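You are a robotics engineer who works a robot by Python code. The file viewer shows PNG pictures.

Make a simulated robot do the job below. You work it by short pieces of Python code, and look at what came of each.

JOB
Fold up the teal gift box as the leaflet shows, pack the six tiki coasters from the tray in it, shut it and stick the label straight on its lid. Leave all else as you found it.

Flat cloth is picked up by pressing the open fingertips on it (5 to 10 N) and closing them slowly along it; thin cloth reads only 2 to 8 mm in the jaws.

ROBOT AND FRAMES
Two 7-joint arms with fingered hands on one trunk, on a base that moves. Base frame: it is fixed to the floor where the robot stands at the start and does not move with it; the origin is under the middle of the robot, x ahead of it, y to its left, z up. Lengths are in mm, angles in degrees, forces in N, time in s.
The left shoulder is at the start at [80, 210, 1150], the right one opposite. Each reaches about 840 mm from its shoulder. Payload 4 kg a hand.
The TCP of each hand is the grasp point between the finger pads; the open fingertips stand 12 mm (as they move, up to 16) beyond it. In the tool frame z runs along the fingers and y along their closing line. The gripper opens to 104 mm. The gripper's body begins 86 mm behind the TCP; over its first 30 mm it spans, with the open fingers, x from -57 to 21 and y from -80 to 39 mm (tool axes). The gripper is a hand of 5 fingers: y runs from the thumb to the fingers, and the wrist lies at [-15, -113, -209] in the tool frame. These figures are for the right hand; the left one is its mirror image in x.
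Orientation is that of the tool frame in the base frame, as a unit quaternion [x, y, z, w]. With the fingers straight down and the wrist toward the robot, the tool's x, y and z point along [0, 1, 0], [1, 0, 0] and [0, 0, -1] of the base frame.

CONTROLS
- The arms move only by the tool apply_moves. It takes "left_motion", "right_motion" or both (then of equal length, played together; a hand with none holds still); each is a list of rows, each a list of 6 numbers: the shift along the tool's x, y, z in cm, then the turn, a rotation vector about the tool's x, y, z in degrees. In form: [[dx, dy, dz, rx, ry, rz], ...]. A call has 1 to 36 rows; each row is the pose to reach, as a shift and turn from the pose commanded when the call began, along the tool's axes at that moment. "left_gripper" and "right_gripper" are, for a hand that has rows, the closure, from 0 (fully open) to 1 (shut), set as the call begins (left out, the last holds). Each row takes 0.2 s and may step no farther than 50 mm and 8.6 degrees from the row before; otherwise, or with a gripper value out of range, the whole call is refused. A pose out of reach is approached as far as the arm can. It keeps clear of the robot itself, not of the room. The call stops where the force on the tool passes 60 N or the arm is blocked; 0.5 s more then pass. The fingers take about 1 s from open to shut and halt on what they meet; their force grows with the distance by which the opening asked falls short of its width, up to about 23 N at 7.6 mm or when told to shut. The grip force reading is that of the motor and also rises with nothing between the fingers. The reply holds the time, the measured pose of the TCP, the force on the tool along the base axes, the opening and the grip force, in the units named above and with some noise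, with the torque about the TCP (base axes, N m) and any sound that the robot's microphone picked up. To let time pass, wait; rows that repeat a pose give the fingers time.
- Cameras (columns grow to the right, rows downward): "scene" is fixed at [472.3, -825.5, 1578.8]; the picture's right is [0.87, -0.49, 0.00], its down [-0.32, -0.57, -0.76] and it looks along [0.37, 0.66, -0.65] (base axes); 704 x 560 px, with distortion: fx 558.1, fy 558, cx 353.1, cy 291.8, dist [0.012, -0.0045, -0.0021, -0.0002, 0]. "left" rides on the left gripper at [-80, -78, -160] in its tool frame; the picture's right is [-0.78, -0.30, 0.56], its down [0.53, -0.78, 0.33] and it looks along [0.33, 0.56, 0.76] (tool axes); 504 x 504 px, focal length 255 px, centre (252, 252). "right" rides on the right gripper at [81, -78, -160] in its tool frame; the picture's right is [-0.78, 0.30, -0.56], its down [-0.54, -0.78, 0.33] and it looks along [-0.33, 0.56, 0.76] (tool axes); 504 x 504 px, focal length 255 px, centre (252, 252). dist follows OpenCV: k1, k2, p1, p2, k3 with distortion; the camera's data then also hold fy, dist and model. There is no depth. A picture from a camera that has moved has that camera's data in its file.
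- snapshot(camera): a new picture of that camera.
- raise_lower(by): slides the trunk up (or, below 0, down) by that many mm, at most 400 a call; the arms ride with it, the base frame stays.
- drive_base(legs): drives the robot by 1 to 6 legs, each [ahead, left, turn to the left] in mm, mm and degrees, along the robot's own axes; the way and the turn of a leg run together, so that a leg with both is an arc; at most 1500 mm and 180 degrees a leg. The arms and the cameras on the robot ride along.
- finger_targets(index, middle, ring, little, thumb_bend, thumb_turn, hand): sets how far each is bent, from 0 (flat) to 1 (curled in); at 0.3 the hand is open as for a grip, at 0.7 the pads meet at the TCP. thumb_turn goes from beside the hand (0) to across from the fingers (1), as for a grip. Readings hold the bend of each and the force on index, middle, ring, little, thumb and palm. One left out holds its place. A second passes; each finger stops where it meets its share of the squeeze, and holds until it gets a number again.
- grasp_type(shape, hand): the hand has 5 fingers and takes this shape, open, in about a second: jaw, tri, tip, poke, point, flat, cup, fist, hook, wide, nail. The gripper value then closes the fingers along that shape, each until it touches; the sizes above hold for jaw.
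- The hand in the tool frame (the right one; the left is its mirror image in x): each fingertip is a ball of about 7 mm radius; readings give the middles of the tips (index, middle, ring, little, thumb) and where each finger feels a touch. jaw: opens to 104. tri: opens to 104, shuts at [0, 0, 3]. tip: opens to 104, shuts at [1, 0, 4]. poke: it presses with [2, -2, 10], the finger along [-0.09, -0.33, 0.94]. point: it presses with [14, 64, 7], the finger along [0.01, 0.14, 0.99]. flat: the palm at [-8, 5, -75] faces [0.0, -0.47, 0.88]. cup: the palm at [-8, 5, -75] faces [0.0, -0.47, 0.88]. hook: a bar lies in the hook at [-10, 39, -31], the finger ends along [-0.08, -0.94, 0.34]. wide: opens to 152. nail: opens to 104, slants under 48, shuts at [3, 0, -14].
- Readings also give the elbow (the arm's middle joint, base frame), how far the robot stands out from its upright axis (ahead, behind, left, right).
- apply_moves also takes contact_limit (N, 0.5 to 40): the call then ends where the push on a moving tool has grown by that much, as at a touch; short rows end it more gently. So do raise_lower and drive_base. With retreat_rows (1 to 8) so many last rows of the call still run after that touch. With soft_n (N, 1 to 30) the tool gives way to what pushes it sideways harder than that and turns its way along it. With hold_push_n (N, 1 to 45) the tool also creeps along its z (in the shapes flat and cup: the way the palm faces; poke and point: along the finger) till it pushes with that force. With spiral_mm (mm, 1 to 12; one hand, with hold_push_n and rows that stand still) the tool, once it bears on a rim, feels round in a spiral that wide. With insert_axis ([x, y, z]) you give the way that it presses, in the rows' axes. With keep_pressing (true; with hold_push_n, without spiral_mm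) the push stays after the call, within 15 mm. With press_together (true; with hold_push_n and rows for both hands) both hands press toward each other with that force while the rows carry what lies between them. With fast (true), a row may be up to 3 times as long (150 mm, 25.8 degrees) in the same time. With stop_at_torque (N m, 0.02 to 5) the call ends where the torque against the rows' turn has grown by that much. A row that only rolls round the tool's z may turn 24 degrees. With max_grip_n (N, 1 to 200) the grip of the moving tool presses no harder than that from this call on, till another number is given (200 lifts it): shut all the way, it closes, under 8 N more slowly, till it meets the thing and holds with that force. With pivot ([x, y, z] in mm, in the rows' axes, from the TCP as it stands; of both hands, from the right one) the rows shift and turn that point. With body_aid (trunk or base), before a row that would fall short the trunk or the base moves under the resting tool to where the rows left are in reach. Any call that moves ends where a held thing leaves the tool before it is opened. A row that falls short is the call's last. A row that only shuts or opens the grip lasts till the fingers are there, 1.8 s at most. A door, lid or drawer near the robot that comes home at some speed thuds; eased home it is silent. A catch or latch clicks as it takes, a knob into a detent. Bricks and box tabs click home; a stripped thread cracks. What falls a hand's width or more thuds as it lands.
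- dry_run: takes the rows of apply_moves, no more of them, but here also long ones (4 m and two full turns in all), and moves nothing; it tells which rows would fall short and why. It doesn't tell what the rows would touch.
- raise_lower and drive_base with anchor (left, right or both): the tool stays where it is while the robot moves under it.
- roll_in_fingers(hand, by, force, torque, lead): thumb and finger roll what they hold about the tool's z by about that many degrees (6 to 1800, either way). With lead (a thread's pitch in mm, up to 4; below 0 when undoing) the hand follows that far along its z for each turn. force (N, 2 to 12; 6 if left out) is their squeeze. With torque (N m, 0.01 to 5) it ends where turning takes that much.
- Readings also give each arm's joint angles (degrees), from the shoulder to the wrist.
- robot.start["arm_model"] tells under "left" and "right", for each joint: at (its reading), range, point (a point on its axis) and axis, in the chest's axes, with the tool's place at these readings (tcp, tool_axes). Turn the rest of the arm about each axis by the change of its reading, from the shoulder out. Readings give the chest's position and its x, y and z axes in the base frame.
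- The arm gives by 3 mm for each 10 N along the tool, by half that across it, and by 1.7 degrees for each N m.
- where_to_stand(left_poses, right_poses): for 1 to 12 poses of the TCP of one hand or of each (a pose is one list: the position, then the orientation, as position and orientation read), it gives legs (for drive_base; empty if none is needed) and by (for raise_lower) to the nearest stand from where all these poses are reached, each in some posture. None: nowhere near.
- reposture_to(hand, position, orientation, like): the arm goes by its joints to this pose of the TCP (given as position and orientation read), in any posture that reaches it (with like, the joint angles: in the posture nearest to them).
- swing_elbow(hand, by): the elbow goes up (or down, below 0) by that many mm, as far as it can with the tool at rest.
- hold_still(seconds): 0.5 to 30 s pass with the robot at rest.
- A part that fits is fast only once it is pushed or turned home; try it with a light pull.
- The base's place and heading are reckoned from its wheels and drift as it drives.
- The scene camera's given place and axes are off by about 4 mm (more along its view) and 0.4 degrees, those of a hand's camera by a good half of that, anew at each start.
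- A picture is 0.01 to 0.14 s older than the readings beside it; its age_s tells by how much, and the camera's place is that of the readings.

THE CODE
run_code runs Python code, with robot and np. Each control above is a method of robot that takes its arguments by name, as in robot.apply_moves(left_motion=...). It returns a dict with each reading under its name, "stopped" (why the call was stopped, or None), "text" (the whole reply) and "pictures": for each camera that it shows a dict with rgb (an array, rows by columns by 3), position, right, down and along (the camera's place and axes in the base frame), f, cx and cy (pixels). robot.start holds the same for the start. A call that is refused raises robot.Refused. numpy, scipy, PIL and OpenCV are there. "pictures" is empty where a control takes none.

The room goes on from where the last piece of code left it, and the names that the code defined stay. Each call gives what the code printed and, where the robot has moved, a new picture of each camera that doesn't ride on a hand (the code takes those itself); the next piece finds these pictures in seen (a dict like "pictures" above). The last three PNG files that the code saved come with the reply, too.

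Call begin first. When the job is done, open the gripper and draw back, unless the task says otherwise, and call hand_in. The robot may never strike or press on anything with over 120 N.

Request:
begin()

```text
The code runs in /workdir/runs/start0.
time_s: 0.0
left_position: [486.8, 377.8, 1044.2]
left_orientation: [0.706, 0.708, 0.001, 0.0]
left_ft_force: [-0.8, 0.5, 1.1]
left_ft_torque: [0.05, -0.01, 0.0]
left_gripper_width: 103.8
left_grasp_force: 0.1
left_shape: jaw
left_bend: [0.3, 0.3, 0.3, 0.3, 0.3, 0.97]
left_finger forces: [0.1, 0.0, 0.0, 0.1, 0.0, 0.1]
left_fingertips: [[-5.9, 59.1, 2.9], [10.4, 59.0, 3.8], [28.1, 60.4, -0.7], [43.4, 56.9, -19.2], [0.0, -58.9, 2.6]]
left_joint angles: [46.7, 59.7, -18.7, 99.1, 39.0, -115.4, -1.7]
left_elbow: [245.1, 397.3, 980.6]
right_position: [449.8, -86.3, 1000.2]
right_orientation: [0.708, 0.707, -0.001, 0.0]
right_ft_force: [-0.1, -1.0, 0.7]
right_ft_torque: [0.03, 0.01, 0.02]
right_gripper_width: 103.7
right_grasp_force: 0.0
right_shape: jaw
right_bend: [0.3, 0.3, 0.3, 0.3, 0.3, 0.97]
right_finger forces: [0.0, 0.0, 0.0, 0.0, 0.0, 0.0]
right_fingertips: [[5.3, 58.8, 2.9], [-11.3, 59.3, 4.4], [-28.3, 58.4, 0.2], [-42.3, 56.9, -18.9], [-0.2, -59.1, 1.7]]
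right_joint angles: [-49.2, 49.6, 30.6, 116.4, -39.2, -115.3, -11.2]
right_elbow: [213.2, -36.3, 942.5]
trunk travel left (down, up): [-525.0, 315.0]
robot x, y, heading: [2.0, 0.2, -0.2]
stands out: [564.0, 270.0, 464.0, 300.0]
chest position: [3.1, 1.7, 1150.6]
chest axes: [[1.0, 0.0, -0.0024], [0.0, 1.0, -0.0013], [0.0024, 0.0013, 1.0]]
at 0 s; pictures: scene
```

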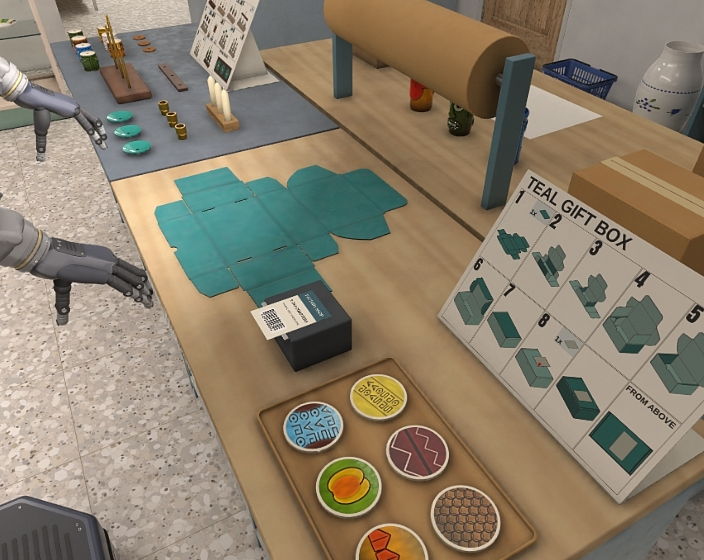

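```python
from PIL import Image
import cv2, json
print({k:(v if k not in('pictures','text') else None) for k,v in robot.start.items()})
for c in ['scene','left','right']:
    r=robot.snapshot(camera=c)
    p=r['pictures'][c]
    print(c,{k:v for k,v in p.items() if k!='rgb'})
    im=Image.fromarray(p['rgb'])
    if c=='scene':
        im.crop((420,150,704,520)).resize((284*4,370*4),Image.LANCZOS).save('leaf.png')
    else: im.resize((1008,1008),Image.LANCZOS).save(c+'.png')
```

```text
{'stopped': None, 'text': None, 'time_s': 0.0, 'left_position': [486.8, 377.8, 1044.2], 'left_orientation': [0.706, 0.708, 0.001, 0.0], 'left_ft_force': [-0.8, 0.5, 1.1], 'left_ft_torque': [0.05, -0.01, 0.0], 'left_gripper_width': 103.8, 'left_grasp_force': 0.1, 'left_shape': 'jaw', 'left_bend': [0.3, 0.3, 0.3, 0.3, 0.3, 0.97], 'left_finger forces': [0.1, 0.0, 0.0, 0.1, 0.0, 0.1], 'left_fingertips': [[-5.9, 59.1, 2.9], [10.4, 59.0, 3.8], [28.1, 60.4, -0.7], [43.4, 56.9, -19.2], [0.0, -58.9, 2.6]], 'left_joint angles': [46.7, 59.7, -18.7, 99.1, 39.0, -115.4, -1.7], 'left_elbow': [245.1, 397.3, 980.6], 'right_position': [449.8, -86.3, 1000.2], 'right_orientation': [0.708, 0.707, -0.001, 0.0], 'right_ft_force': [-0.1, -1.0, 0.7], 'right_ft_torque': [0.03, 0.01, 0.02], 'right_gripper_width': 103.7, 'right_grasp_force': 0.0, 'right_shape': 'jaw', 'right_bend': [0.3, 0.3, 0.3, 0.3, 0.3, 0.97], 'right_finger forces': [0.0, 0.0, 0.0, 0.0, 0.0, 0.0], 'right_fingertips': [[5.3, 58.8, 2.9], [-11.3, 59.3, 4.4], [-28.3, 58.4, 0.2], [-42.3, 56.9, -18.9], [-0.2, -59.1, 1.7]], 'right_joint angles': [-49.2, 49.6, 30.6, 116.4, -39.2, -115.3, -11.2], 'right_elbow': [213.2, -36.3, 942.5], 'trunk travel left (down, up)': [-525.0, 315.0], 'robot x, y, heading': [2.0, 0.2, -0.2], 'stands out': [564.0, 270.0, 464.0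, 300.0], 'chest position': [3.1, 1.7, 1150.6], 'chest axes': [[1.0, 0.0, -0.0024], [0.0, 1.0, -0.0013], [0.0024, 0.0013, 1.0]], 'pictures': None, 'arm_model': {'left': {'at': [46.69, 59.69, -18.71, 99.07, 39.01, -115.4, -1.7], 'range': [[-107.0, 107.0], [-66.0, 124.0], [-147.0, 147.0], [2.0, 147.0], [-164.0, 164.0], [-115.0, 115.0], [-172.0, 172.0]], 'point': [[77.0, 208.4, 70.6], [77.2, 208.5, 0.6], [130.6, 265.1, -44.7], [244.1, 394.6, -166.5], [274.6, 384.3, -73.9], [368.2, 389.6, 107.3], [410.6, 389.7, 51.6]], 'axis': [[-0.0024, -0.0013, 1.0], [0.7276, -0.686, 0.0009], [-0.5935, -0.6289, 0.5023], [0.5788, -0.7672, -0.2766], [-0.4588, -0.0259, -0.8882], [0.0253, -0.9995, 0.016], [-0.6055, -0.0026, 0.7958]], 'slides': [False, False, False, False, False, False, False], 'tcp': [482.7, 375.2, -101.5], 'tool_axes': [[-0.0018, 1.0, 0.0019], [1.0, 0.0018, 0.0047], [0.0047, 0.0019, -1.0]]}, 'right': {'at': [-49.22, 49.61, 30.6, 116.43, -39.24, -115.3, -11.2], 'range': [[-107.0, 107.0], [-66.0, 124.0], [-147.0, 147.0], [2.0, 147.0], [-164.0, 164.0], [-115.0, 115.0], [-172.0, 172.0]], 'point': [[77.0, -211.6, 70.0], [77.2, -211.5, 0.0], [122.1, -159.5, -58.1], [211.9, -40.0, -207.0], [239.3, -68.2, -117.1], [330.7, -104.3, 61.6], [373.1, -104.2, 5.9]], 'axis': [[0.0024, 0.0013, -1.0], [0.7573, -0.6531, 0.001], [0.499, 0.5776, -0.6461], [0.4373, -0.8114, -0.3877], [0.4479, -0.1773, 0.8763], [-0.1546, -0.9807, -0.1194], [0.6047, 0.0016, -0.7965]], 'slides': [False, False, False, False, False, False, False], 'tcp': [444.9, -88.9, -147.1], 'tool_axes': [[-0.0002, 1.0, 0.0019], [1.0, 0.0002, 0.0036], [0.0036, 0.0019, -1.0]]}}}
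scene {'position': array([ 472.3, -825.5, 1578.8]), 'right': array([ 0.8743, -0.4854,  0.    ]), 'down': array([-0.3171, -0.5712, -0.7571]), 'along': array([ 0.3675,  0.662 , -0.6533]), 'f': 558.1, 'cx': 353.1, 'cy': 291.8, 'fy': 558.0, 'dist': array([ 0.012 , -0.0045, -0.0021, -0.0002,  0.    ]), 'model': 'radial', 'age_s': 0.092}
left {'position': array([ 409.8,  297.6, 1205.4]), 'right': array([-0.2948, -0.7772, -0.5561]), 'down': array([-0.7788,  0.5326, -0.3314]), 'along': array([ 0.5537,  0.3353, -0.7623]), 'f': 254.7, 'cx': 252.0, 'cy': 252.0, 'age_s': 0.042}
right {'position': array([ 370.9,   -6.3, 1160.4]), 'right': array([ 0.2979, -0.7769,  0.5548]), 'down': array([-0.7775, -0.5347, -0.3313]), 'along': array([ 0.554 , -0.3327, -0.7632]), 'f': 254.7, 'cx': 252.0, 'cy': 252.0, 'age_s': 0.026}
at 0 s; pictures: leaf.png, left.png, right.png
```

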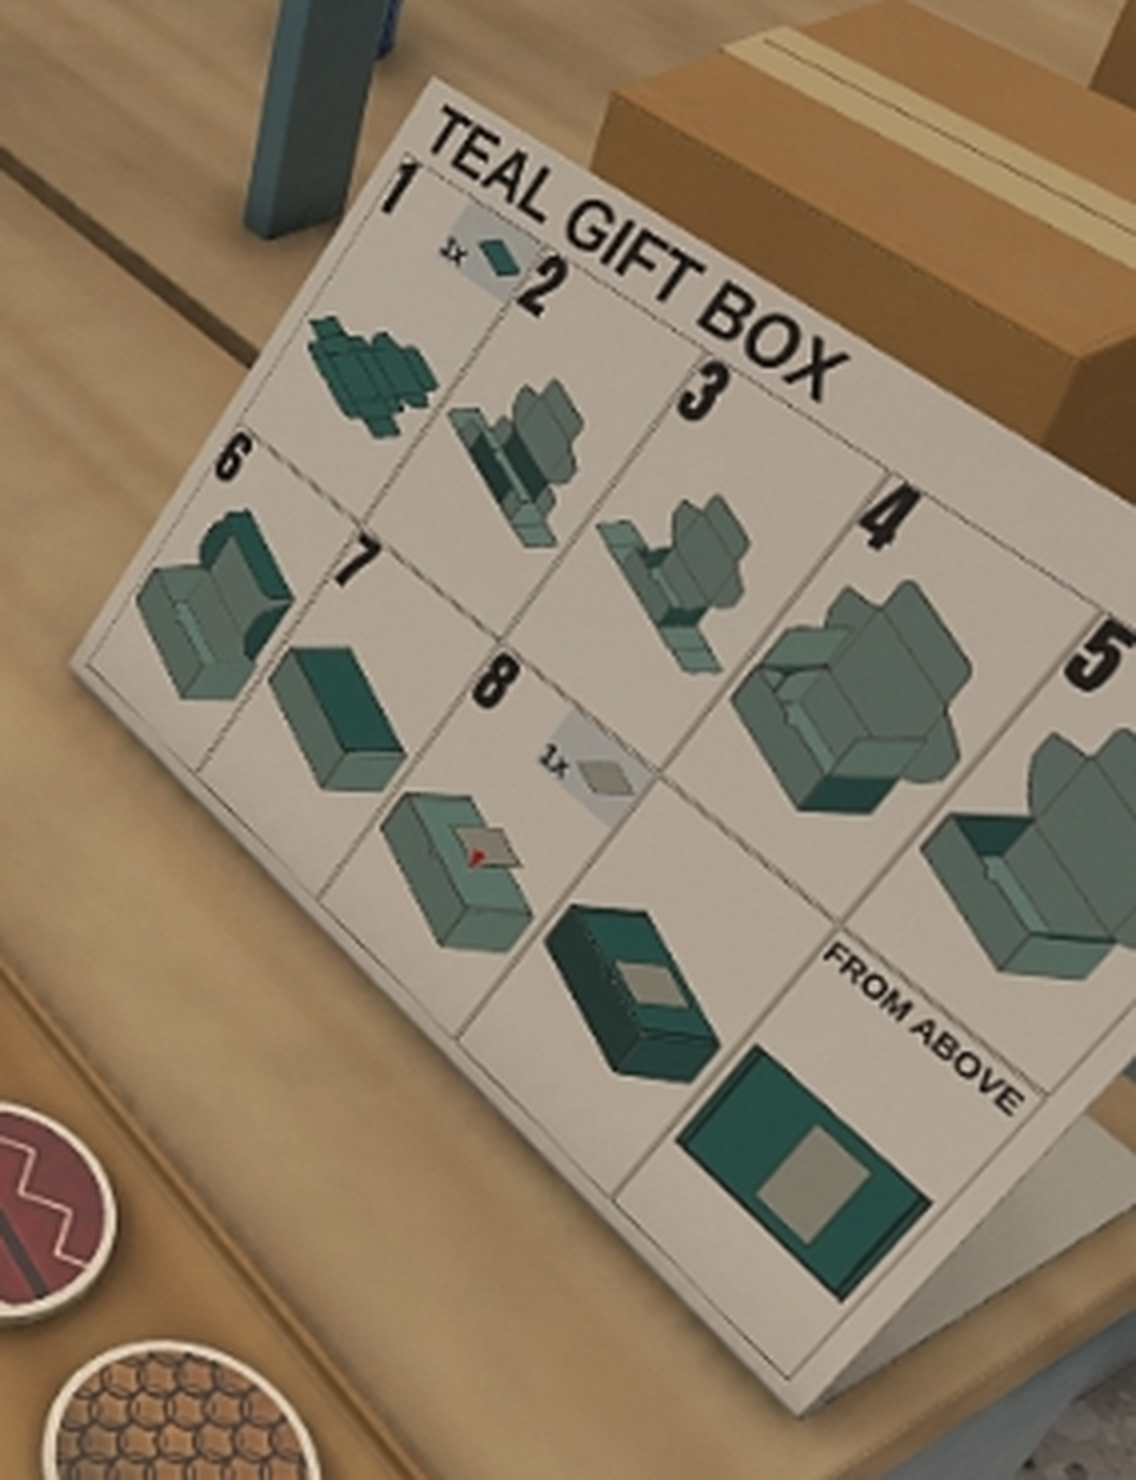

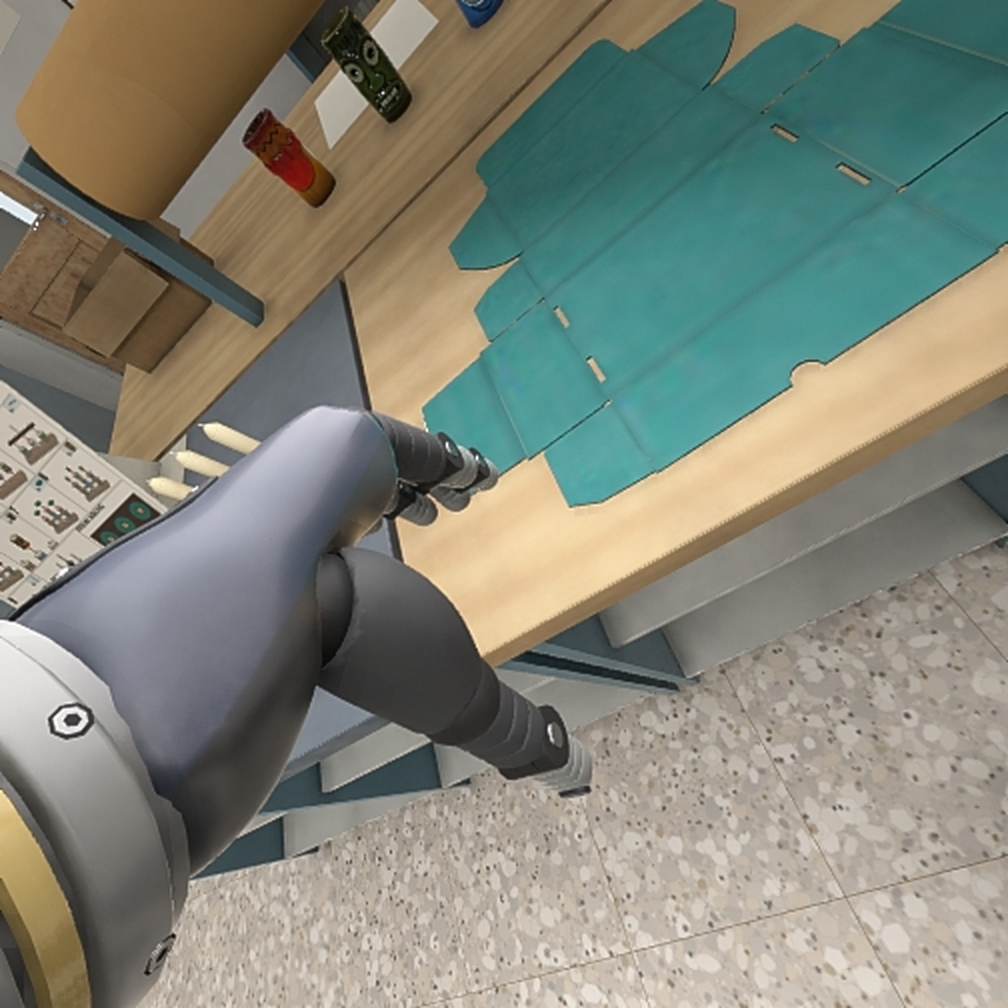

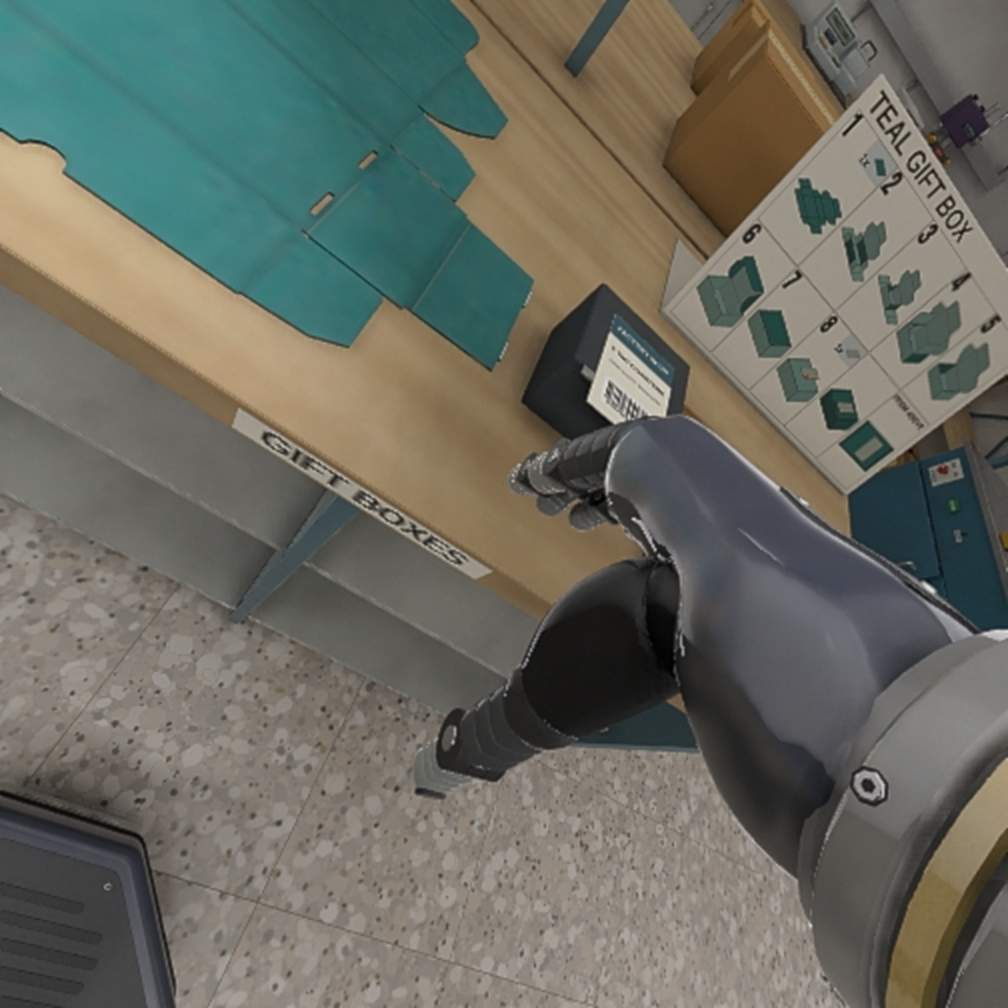

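```python
from scipy.spatial.transform import Rotation as Rot, Slerp
import time
def snap(c):
    return robot.snapshot(camera=c)['pictures'][c]
def KD(p):
    K=np.array([[p['f'],0,p['cx']],[0,p.get('fy',p['f']),p['cy']],[0,0,1.]])
    D=np.array(p.get('dist',np.zeros(5)),float)
    return K,D
def RC(p): return np.array([p['right'],p['down'],p['along']],float)
def proj(p,X):
    X=np.atleast_2d(np.array(X,float))
    K,D=KD(p)
    c=(X-p['position'])@RC(p).T
    x=c[:,0]/c[:,2];y=c[:,1]/c[:,2]
    r2=x*x+y*y
    k=1+D[0]*r2+D[1]*r2*r2+D[4]*r2**3
    xd=x*k+2*D[2]*x*y+D[3]*(r2+2*x*x); yd=y*k+D[2]*(r2+2*y*y)+2*D[3]*x*y
    uv=np.stack([K[0,0]*xd+K[0,2],K[1,1]*yd+K[1,2]],1)
    uv[c[:,2]<=1]=-1e4
    return uv
def ray(p,uv):
    K,D=KD(p)
    n=cv2.undistortPoints(np.array(uv,float).reshape(1,1,2),K,D).reshape(2)
    d=np.array([n[0],n[1],1.])@RC(p)
    return d/np.linalg.norm(d)
def onz(p,uv,z):
    d=ray(p,uv); o=np.array(p['position'],float)
    return o+d*(z-o[2])/d[2]
def onplane(p,uv,p0,n):
    d=ray(p,uv); o=np.array(p['position'],float)
    return o+d*np.dot(np.array(p0)-o,n)/np.dot(d,n)
def tri(*pairs):
    A=np.zeros((3,3));b=np.zeros(3)
    for p,uv in pairs:
        d=ray(p,uv);M=np.eye(3)-np.outer(d,d);A+=M;b+=M@p['position']
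    X=np.linalg.solve(A,b)
    res=[np.linalg.norm(np.cross(ray(p,uv),X-p['position'])) for p,uv in pairs]
    return X.round(1),np.round(res,1)
def ortho(p,z,x0,x1,y0,y1,s=2,grid=50,name=None):
    # up = +x, left = +y
    xs=x1-(np.arange(int((x1-x0)*s))+.5)/s; ys=y1-(np.arange(int((y1-y0)*s))+.5)/s
    XX,YY=np.meshgrid(xs,ys,indexing='ij')
    uv=proj(p,np.stack([XX.ravel(),YY.ravel(),np.full(XX.size,z)],1)).astype(np.float32)
    im=cv2.remap(p['rgb'],uv[:,0].reshape(XX.shape)-.5*0,uv[:,1].reshape(XX.shape),cv2.INTER_CUBIC)
    im=np.ascontiguousarray(im)
    if grid:
        ov=im.copy()
        for x in np.arange(np.ceil(x0/grid)*grid,x1,grid):
            r=int((x1-x)*s); cv2.line(ov,(0,r),(im.shape[1],r),(255,255,0),1)
        for y in np.arange(np.ceil(y0/grid)*grid,y1,grid):
            c=int((y1-y)*s); cv2.line(ov,(c,0),(c,im.shape[0]),(255,255,0),1)
        im=cv2.addWeighted(ov,.35,im,.65,0)
        for x in np.arange(np.ceil(x0/grid)*grid,x1,grid):
            cv2.putText(im,str(int(x)),(2,int((x1-x)*s)-2),0,.42,(255,0,0),1)
        for y in np.arange(np.ceil(y0/grid)*grid,y1,grid):
            cv2.putText(im,str(int(y)),(int((y1-y)*s)+2,12),0,.42,(255,0,0),1)
    if name: Image.fromarray(im).save(name)
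    return im
def show(p,name,s=2,box=None):
    im=Image.fromarray(p['rgb'])
    if box: im=im.crop(box)
    im.resize((int(im.width*s),int(im.height*s)),Image.LANCZOS).save(name)
S0=snap('scene');L0=snap('left');R0=snap('right')
show(S0,'s.png',3,(130,140,440,400))
print(tri((L0,(853/2,173/2)),(R0,(322/2,204/2))))
print(tri((L0,(785/2,132/2)),(R0,(368/2,159/2))))
print(tri((L0,(900/2,190/2)),(R0,(305/2,233/2))))
print(tri((L0,(790/2,383/2)),(R0,(20/2,143/2))))
```

```text
(array([728.1,  95.8, 859.5]), array([1.1, 1.1]))
(array([808.7,  97.1, 860.8]), array([0.7, 0.7]))
(array([690.3,  89.3, 859.5]), array([0.5, 0.5]))
(array([608.1, 218.7, 858.1]), array([1.4, 1.4]))
at 0 s; pictures: s.png
```

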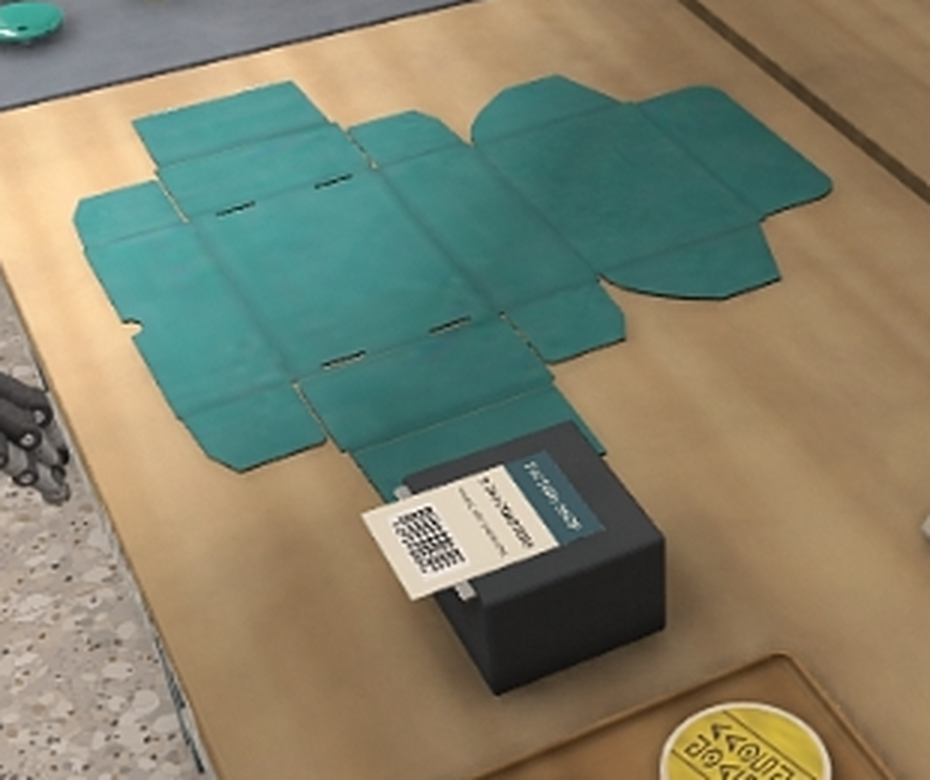

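```python
ortho(S0,859,500,1250,-750,600,s=1,name='o1.png')
ortho(L0,859,520,1150,-120,560,s=1.7,name='o2.png')
ortho(R0,859,520,1150,-250,430,s=1.7,name='o3.png')
```

```text
at 0 s; pictures: o1.png, o2.png, o3.png
```

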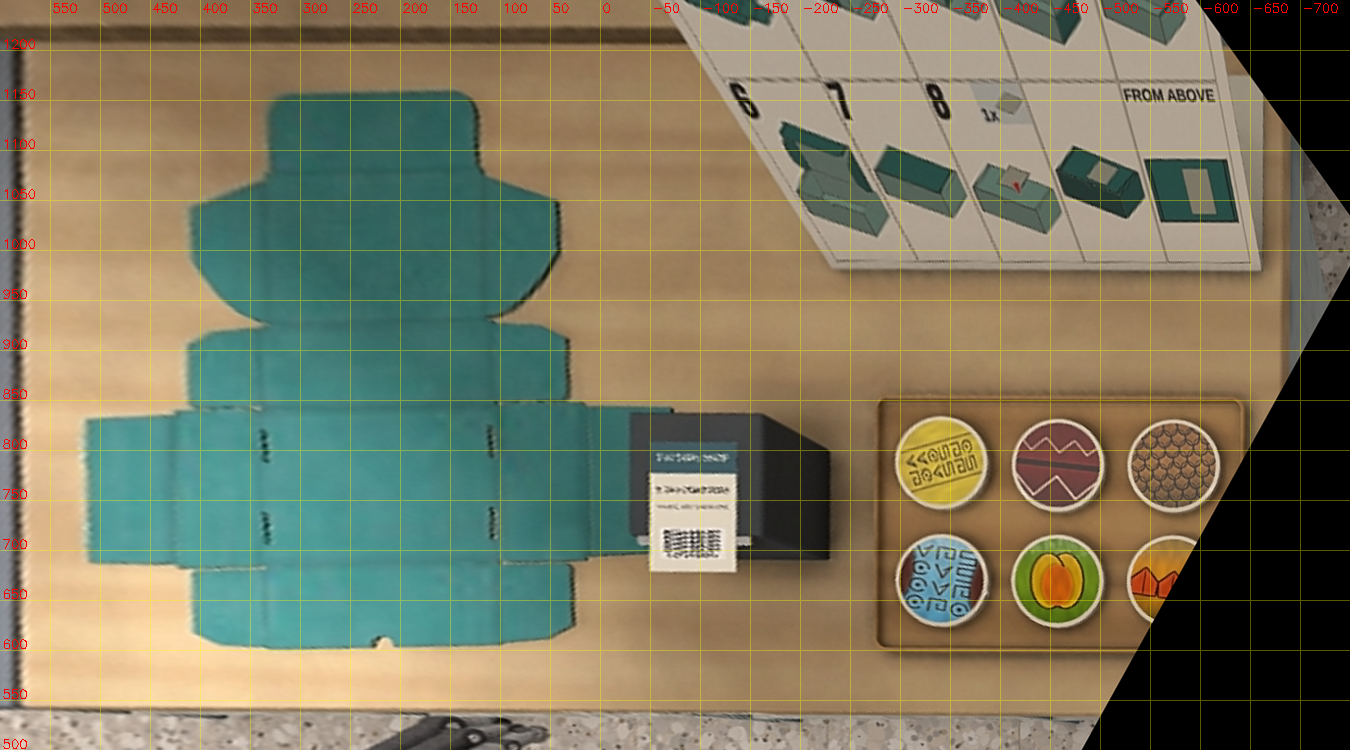

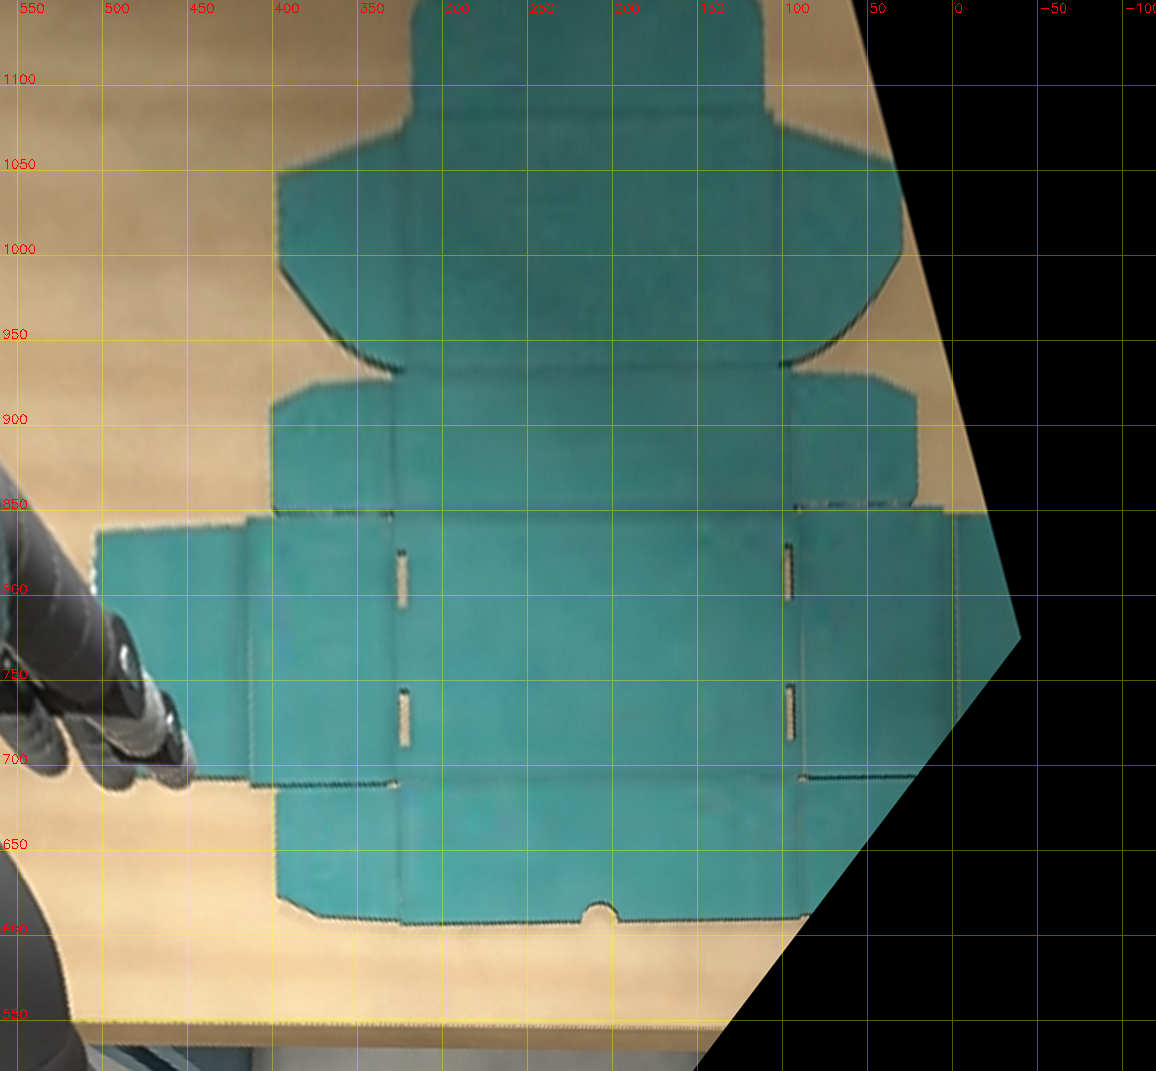

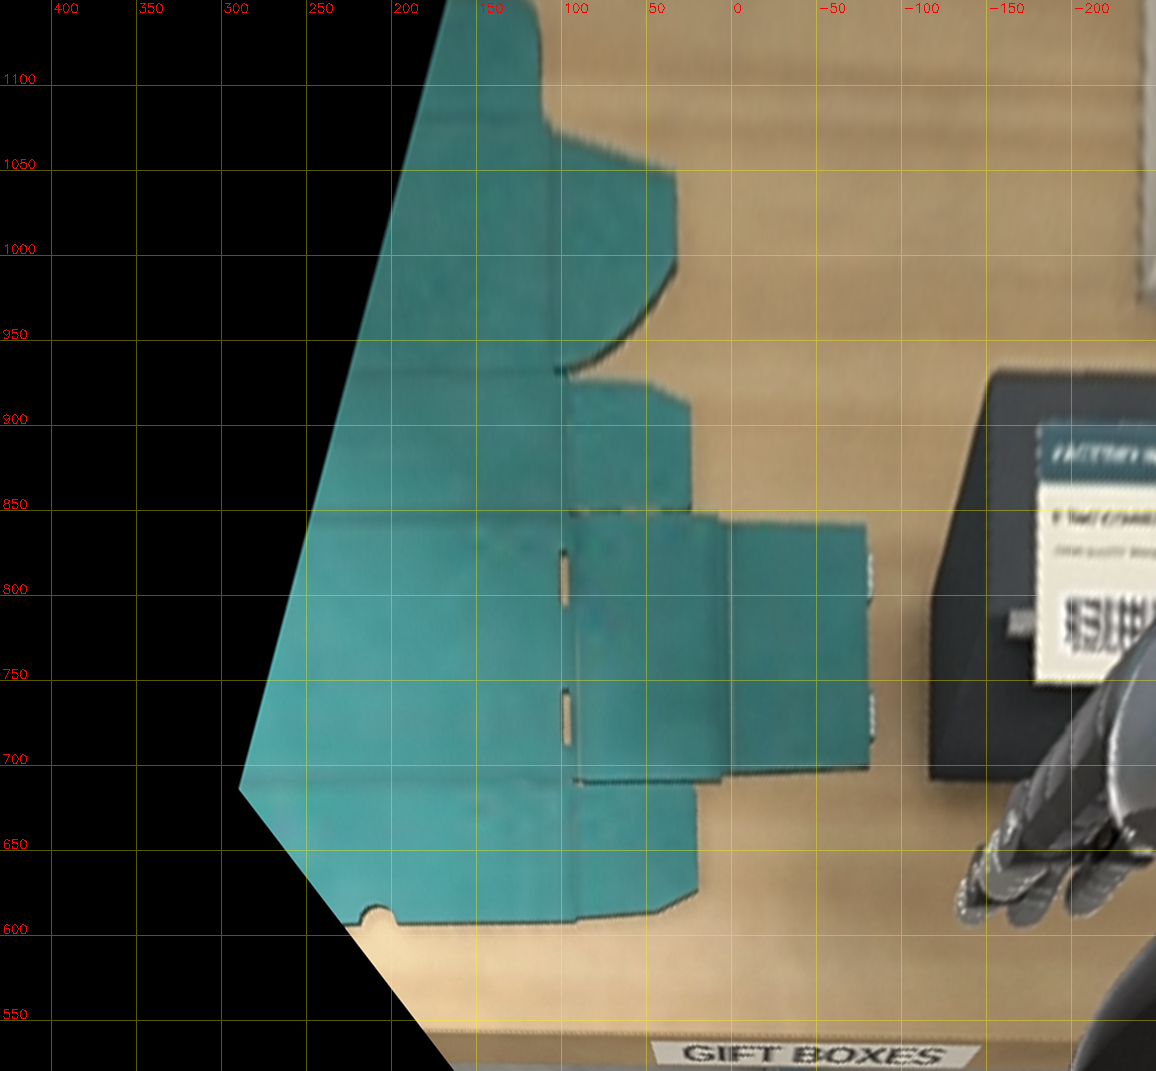

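```python
ST=dict(robot.start)
def upd(r):
    for k,v in r.items():
        if k not in('pictures',): ST[k]=v
    return r
def pose(h):
    return np.array(ST[h+'_position'],float), Rot.from_quat(ST[h+'_orientation']).as_matrix()
def brief(r,hs=('left','right'),extra=False):
    s='t=%.1f stop=%s'%(r.get('time_s',0),r.get('stopped'))
    for h in hs:
        if h+'_position' in r:
            s+='\n %s p=%s F=%s w=%s ff=%s'%(h,r[h+'_position'],r.get(h+'_ft_force'),r.get(h+'_gripper_width'),r.get(h+'_finger forces'))
            if extra: s+='\n    j=%s el=%s tips=%s'%(r.get(h+'_joint angles'),r.get(h+'_elbow'),r.get(h+'_fingertips'))
    known=('position','orientation','ft_force','ft_torque','gripper_width','grasp_force','shape','bend','finger forces','fingertips','joint angles','elbow')
    for line in r['text'].split('\n'):
        key=line.split(':')[0]
        if key in ('time_s','trunk travel left (down, up)','robot x, y, heading','stands out','chest position','chest axes'): continue
        if any(key==h+'_'+k for h in('left','right') for k in known): continue
        if line.strip(): s+='\n  # '+line
    print(s)
RD=np.array([[0,1,0],[1,0,0],[0,0,-1.]]).T  # fingers down
def Rx(a): return Rot.from_euler('x',a,degrees=True).as_matrix()
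def Ry(a): return Rot.from_euler('y',a,degrees=True).as_matrix()
def Rz(a): return Rot.from_euler('z',a,degrees=True).as_matrix()
AM=robot.start['arm_model']
def fk(h,q,full=False):
    m=AM[h];R=np.eye(3);t=np.zeros(3);pts=[];axs=[]
    for i in range(7):
        a=np.array(m['axis'][i]);a=a/np.linalg.norm(a);p=np.array(m['point'][i])
        pts.append(R@p+t);axs.append(R@a)
        Ri=Rot.from_rotvec(a*np.radians(q[i]-m['at'][i])).as_matrix()
        t=R@(p-Ri@p)+t;R=R@Ri
    P=R@np.array(m['tcp'])+t;RR=R@np.array(m['tool_axes']).T
    return (P,RR,np.array(pts),np.array(axs)) if full else (P,RR)
for h in('left','right'):
    P,RR,pts,axs=fk(h,AM[h]['at'],True)
    print(h,np.linalg.norm(np.diff(pts,axis=0),axis=1).round(),((pts-P)@RR).round())
    print(np.linalg.norm(pts[3]-pts[1]),np.linalg.norm(pts[5]-pts[3]), (axs@RR).round(2))
# leaflet corners
c1=tri((S0,(528.5,169.5)),(R0,(885/2,75/2)));c2=tri((S0,(437.8,316)),(R0,(663/2,312/2)));c3=tri((S0,(620,503.5)),(R0,(845/2,495/2)))
print(c1,c2,c3)
def rect(p,o,u,v,W,H,s,name):
    a,b=np.meshgrid((np.arange(int(W*s))+.5)/s,(np.arange(int(H*s))+.5)/s)
    X=o+a.reshape(-1,1)*u+b.reshape(-1,1)*v
    uv=proj(p,X).astype(np.float32)
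    im=cv2.remap(p['rgb'],uv[:,0].reshape(a.shape),uv[:,1].reshape(a.shape),cv2.INTER_CUBIC)
    Image.fromarray(im).save(name)
u=c3[0]-c2[0];W=np.linalg.norm(u);u/=W;v=c2[0]-c1[0];H=np.linalg.norm(v);v/=H
LEAF=(c1[0],u,v,W,H);print(LEAF)
rect(S0,*LEAF,3.2,'leaf.png')
```

```text
left [ 70.  90. 211.  98. 204.  70.] [[-166. -405. -174.]
 [-166. -405. -104.]
 [-109. -352.  -59.]
 [  20. -239.   64.]
 [  10. -208.  -29.]
 [  15. -113. -209.]
 [  15.  -71. -153.]]
300.6846021997136 300.65303923293374 [[ 0.    0.   -1.  ]
 [-0.69  0.73  0.  ]
 [-0.63 -0.59 -0.51]
 [-0.77  0.58  0.28]
 [-0.03 -0.46  0.89]
 [-1.    0.02 -0.02]
 [ 0.   -0.6  -0.8 ]]
right [ 70.  90. 211.  98. 204.  70.] [[-122. -367. -219.]
 [-122. -367. -149.]
 [ -70. -322.  -90.]
 [  49. -233.   59.]
 [  21. -205.  -31.]
 [ -15. -113. -209.]
 [ -15.  -71. -153.]]
300.67480772422556 300.65576661690693 [[-0.   -0.    1.  ]
 [-0.65  0.76  0.  ]
 [ 0.58  0.5   0.65]
 [-0.81  0.44  0.39]
 [-0.18  0.45 -0.88]
 [-0.98 -0.16  0.12]
 [-0.    0.6   0.8 ]]
(array([1121.9, -247. , 1128.2]), array([4.7, 4.7])) (array([ 973.9, -243.6,  865.7]), array([3.7, 3.7])) (array([ 974.5, -664.7,  860.9]), array([4.4, 4.4]))
(array([1121.9, -247. , 1128.2]), array([ 0.00142475, -0.99993403, -0.01139797]), array([-0.49109627,  0.01128194, -0.87103224]), np.float64(421.1277834577054), np.float64(301.3665708070489))
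at 0 s; pictures: leaf.png
```

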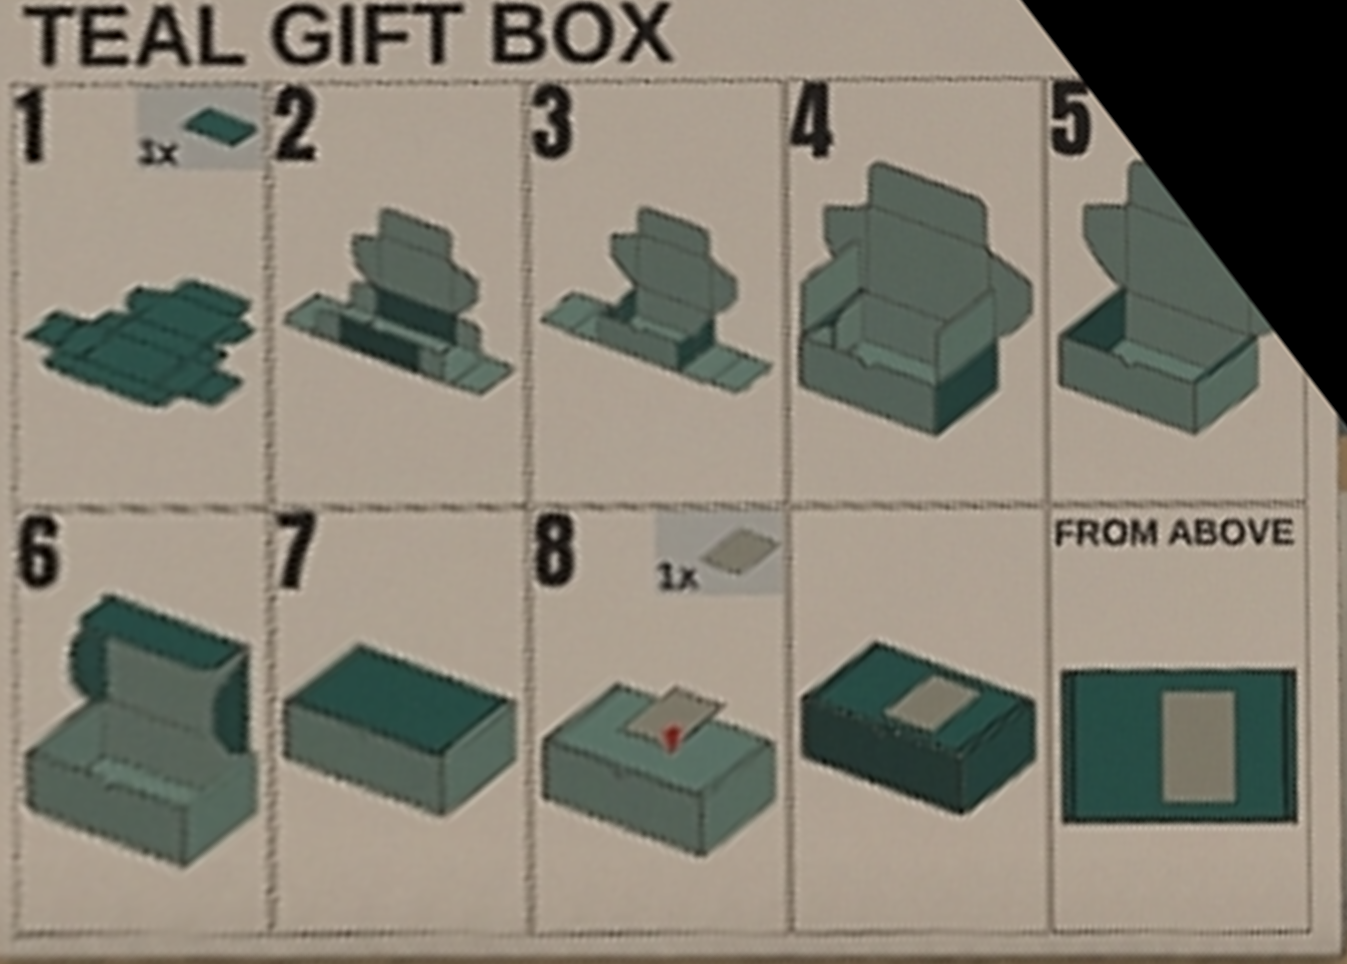

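```python
def rows_for(h,wps,step=40,astep=7.5,n=None,start=None):
    P0,R0=start if start is not None else pose(h)
    rows=[];Pp,Rp=P0,R0
    for i,(P,R) in enumerate(wps):
        P=np.array(P,float) if P is not None else Pp
        R=R if R is not None else Rp
        rv=Rot.from_matrix(Rp.T@R).as_rotvec()
        k=max(1,int(np.ceil(np.linalg.norm(P-Pp)/step-1e-6)),int(np.ceil(np.degrees(np.linalg.norm(rv))/astep-1e-6)))
        if n is not None: k=n[i]
        for j in range(1,k+1):
            t=j/k;Pi=Pp+(P-Pp)*t;Ri=Rp@Rot.from_rotvec(rv*t).as_matrix()
            rows.append(list(R0.T@(Pi-P0)/10)+list(np.degrees(Rot.from_matrix(R0.T@Ri).as_rotvec())))
        Pp,Rp=P,R
    return [[float(x) for x in r] for r in rows]
def path(h,wps,g=None,step=40,astep=7.5,hold=0,quiet=False,**kw):
    rows=rows_for(h,wps,step,astep)
    rows+= [rows[-1]]*hold
    if len(rows)>36:
        # split
        P0,R0=pose(h)
        ab=[(P0+R0@np.array(r[:3])*10,R0@Rot.from_rotvec(np.radians(r[3:])).as_matrix()) for r in rows]
        r=path(h,ab[:30],g,49,8.5,0,True,**kw)
        if r['stopped']:
            brief(r,(h,));return r
        return path(h,ab[30:],None,49,8.5,0,quiet,**kw)
    a={h+'_motion':rows}
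    if g is not None: a[h+'_gripper']=g
    r=upd(robot.apply_moves(**a,**kw))
    if not quiet or r['stopped']: brief(r,(h,))
    return r
def go(h,P=None,R=None,**kw): return path(h,[(P,R)],**kw)
def rel(h,d,**kw): return go(h,pose(h)[0]+np.array(d,float),None,**kw)
def dry(h,wps):
    rows=rows_for(h,wps,1e4,170)
    r=robot.dry_run(**{h+'_motion':rows});print(r['text']);return r
def tips(h):
    P,R=pose(h);return (P+np.array(ST[h+'_fingertips'])@R.T).round(1)
print(onz(S0,(108,540),250),onz(S0,(108,540),300),onz(S0,(30,497),250))
r=upd(robot.raise_lower(by=170));brief(r)
r=upd(robot.drive_base(legs=[[0,200,0]]));print(r['text'])
```

```text
[262.22452428   7.68468884 250.        ] [270.12923063 -23.66633046 300.        ] [110.78094944 218.8358406  250.        ]
t=2.6 stop=None
 left p=[489.0, 378.0, 1213.6] F=[0.4, -0.6, -0.1] w=103.8 ff=[0.0, 0.0, 0.0, 0.0, 0.0, 0.0]
 right p=[450.3, -85.2, 1170.3] F=[-0.4, -0.3, -0.5] w=103.7 ff=[0.0, 0.0, 0.0, 0.0, 0.0, 0.0]
time_s: 4.9
left_position: [488.7, 582.9, 1213.6]
left_orientation: [0.707, 0.707, -0.001, 0.001]
left_ft_force: [0.1, 0.3, -0.4]
left_ft_torque: [0.0, 0.02, 0.03]
left_gripper_width: 103.8
left_grasp_force: 0.1
left_shape: jaw
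left_bend: [0.3, 0.3, 0.3, 0.3, 0.3, 0.97]
left_finger forces: [0.1, 0.0, 0.1, 0.0, 0.1, 0.0]
left_fingertips: [[-5.9, 59.1, 2.9], [10.4, 59.0, 3.8], [28.1, 60.4, -0.7], [43.4, 56.9, -19.2], [0.0, -58.9, 2.6]]
left_joint angles: [46.6, 60.1, -18.4, 98.8, 39.1, -115.8, -1.6]
left_elbow: [248.4, 599.2, 1151.8]
right_position: [448.6, 118.9, 1171.5]
right_orientation: [0.708, 0.707, -0.003, 0.0]
right_ft_force: [-0.3, -0.5, -0.5]
right_ft_torque: [-0.02, 0.02, 0.01]
right_gripper_width: 103.7
right_grasp_force: 0.1
right_shape: jaw
right_bend: [0.3, 0.3, 0.3, 0.3, 0.3, 0.97]
right_finger forces: [0.1, 0.1, 0.1, 0.0, 0.0, 0.1]
right_fingertips: [[5.3, 58.8, 2.9], [-11.3, 59.3, 4.4], [-28.3, 58.4, 0.2], [-42.3, 56.9, -18.9], [-0.2, -59.1, 1.7]]
right_joint angles: [-49.2, 50.3, 30.3, 116.2, -39.8, -115.7, -11.5]
right_elbow: [214.7, 167.2, 1109.3]
trunk travel left (down, up): [-692.0, 148.0]
robot x, y, heading: [-0.4, 205.4, -0.2]
stands out: [564.0, 270.0, 466.0, 298.0]
chest position: [3.0, 206.7, 1318.2]
chest axes: [[1.0, -0.0023, -0.0024], [0.0023, 1.0, -0.0026], [0.0024, 0.0026, 1.0]]
at 5 s; pictures: scene
```

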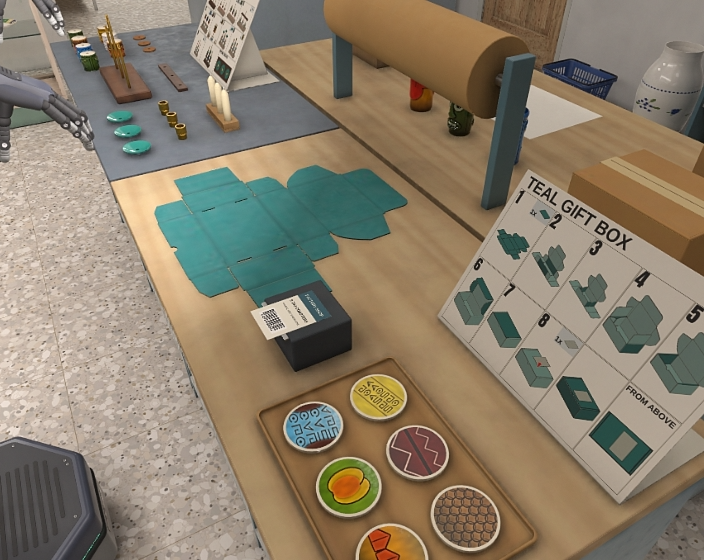

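```python
r=upd(robot.drive_base(legs=[[170,0,0]]));brief(r);print(r['robot x, y, heading'],r['chest position'])
r=upd(robot.grasp_type(shape='nail',hand='right'));brief(r,('right',),True);print(r['right_bend'])
for g in (0.5,0.7,0.85,1.0):
    r=rel('right',[0,0,0.1],g=g,hold=3,quiet=True);print(g,r['right_gripper_width'],r['right_bend'],r['right_fingertips'])
    if g==0.7: show(snap('right'),'r.png',2)
r=upd(robot.grasp_type(shape='poke',hand='left'));brief(r,('left',),True);print(r['left_bend'])
show(snap('left'),'l.png',2)
```

```text
t=7.1 stop=None
 left p=[658.8, 581.7, 1214.4] F=[-0.6, 0.7, 0.8] w=103.8 ff=[0.0, 0.0, 0.0, 0.0, 0.0, 0.0]
 right p=[620.3, 118.2, 1171.1] F=[0.2, -0.4, 0.2] w=103.7 ff=[0.0, 0.0, 0.1, 0.1, 0.0, 0.0]
[168.7, 203.7, 0.1] [173.9, 204.5, 1317.1]
t=8.0 stop=None
 right p=[618.7, 118.3, 1170.4] F=[-0.9, 0.5, 1.2] w=103.6 ff=[0.0, 0.1, 0.0, 0.0, 0.0, 0.0]
    j=[-49.3, 50.2, 30.3, 116.2, -39.8, -115.6, -11.3] el=[386.1, 163.5, 1112.6] tips=[[0.1, 58.3, 2.7], [-9.0, -4.4, -46.7], [-25.1, -7.1, -53.8], [-36.6, -10.0, -57.2], [-0.2, -59.1, 1.7]]
[0.3, 0.92, 0.93, 0.93, 0.3, 0.97]
0.5 52.3 [0.57, 0.93, 0.95, 0.96, 0.38, 1.0] [[0.1, 33.1, -11.1], [-9.3, -4.3, -46.8], [-24.7, -7.2, -56.1], [-37.1, -7.5, -61.2], [0.6, -34.3, -12.2]]
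0.7 31.5 [0.7, 0.93, 0.95, 0.96, 0.5, 1.0] [[2.0, 22.5, -14.5], [-9.3, -4.3, -46.8], [-25.1, -7.1, -54.5], [-36.5, -7.9, -62.4], [1.0, -22.8, -15.4]]
0.85 15.7 [0.73, 0.93, 0.95, 0.96, 0.5, 1.0] [[2.9, 15.1, -13.8], [-8.0, -4.7, -46.7], [-25.1, -7.1, -54.5], [-36.5, -7.9, -62.4], [2.8, -16.0, -15.3]]
1.0 0.0 [0.77, 0.97, 0.99, 1.0, 0.51, 1.0] [[3.7, 3.0, -14.5], [-8.0, -4.2, -53.2], [-24.8, -7.1, -60.9], [-36.0, -8.0, -65.9], [2.9, -6.4, -15.5]]
t=17.2 stop=None
 left p=[657.8, 581.0, 1214.5] F=[-0.2, 0.6, 0.7] w=0.0 ff=[0.1, 0.0, 0.0, 0.0, 0.0, 0.0]
    j=[46.6, 60.2, -18.4, 98.9, 39.1, -115.8, -1.7] el=[417.7, 601.9, 1152.0] tips=[[-1.8, 3.6, 3.9], [9.3, -3.1, -45.1], [24.9, -6.9, -53.2], [37.7, -7.9, -56.5], [-11.7, 0.3, -37.0]]
[0.69, 0.92, 0.93, 0.93, 1.0, 0.93]
at 17 s; pictures: scene, r.png, l.png
```

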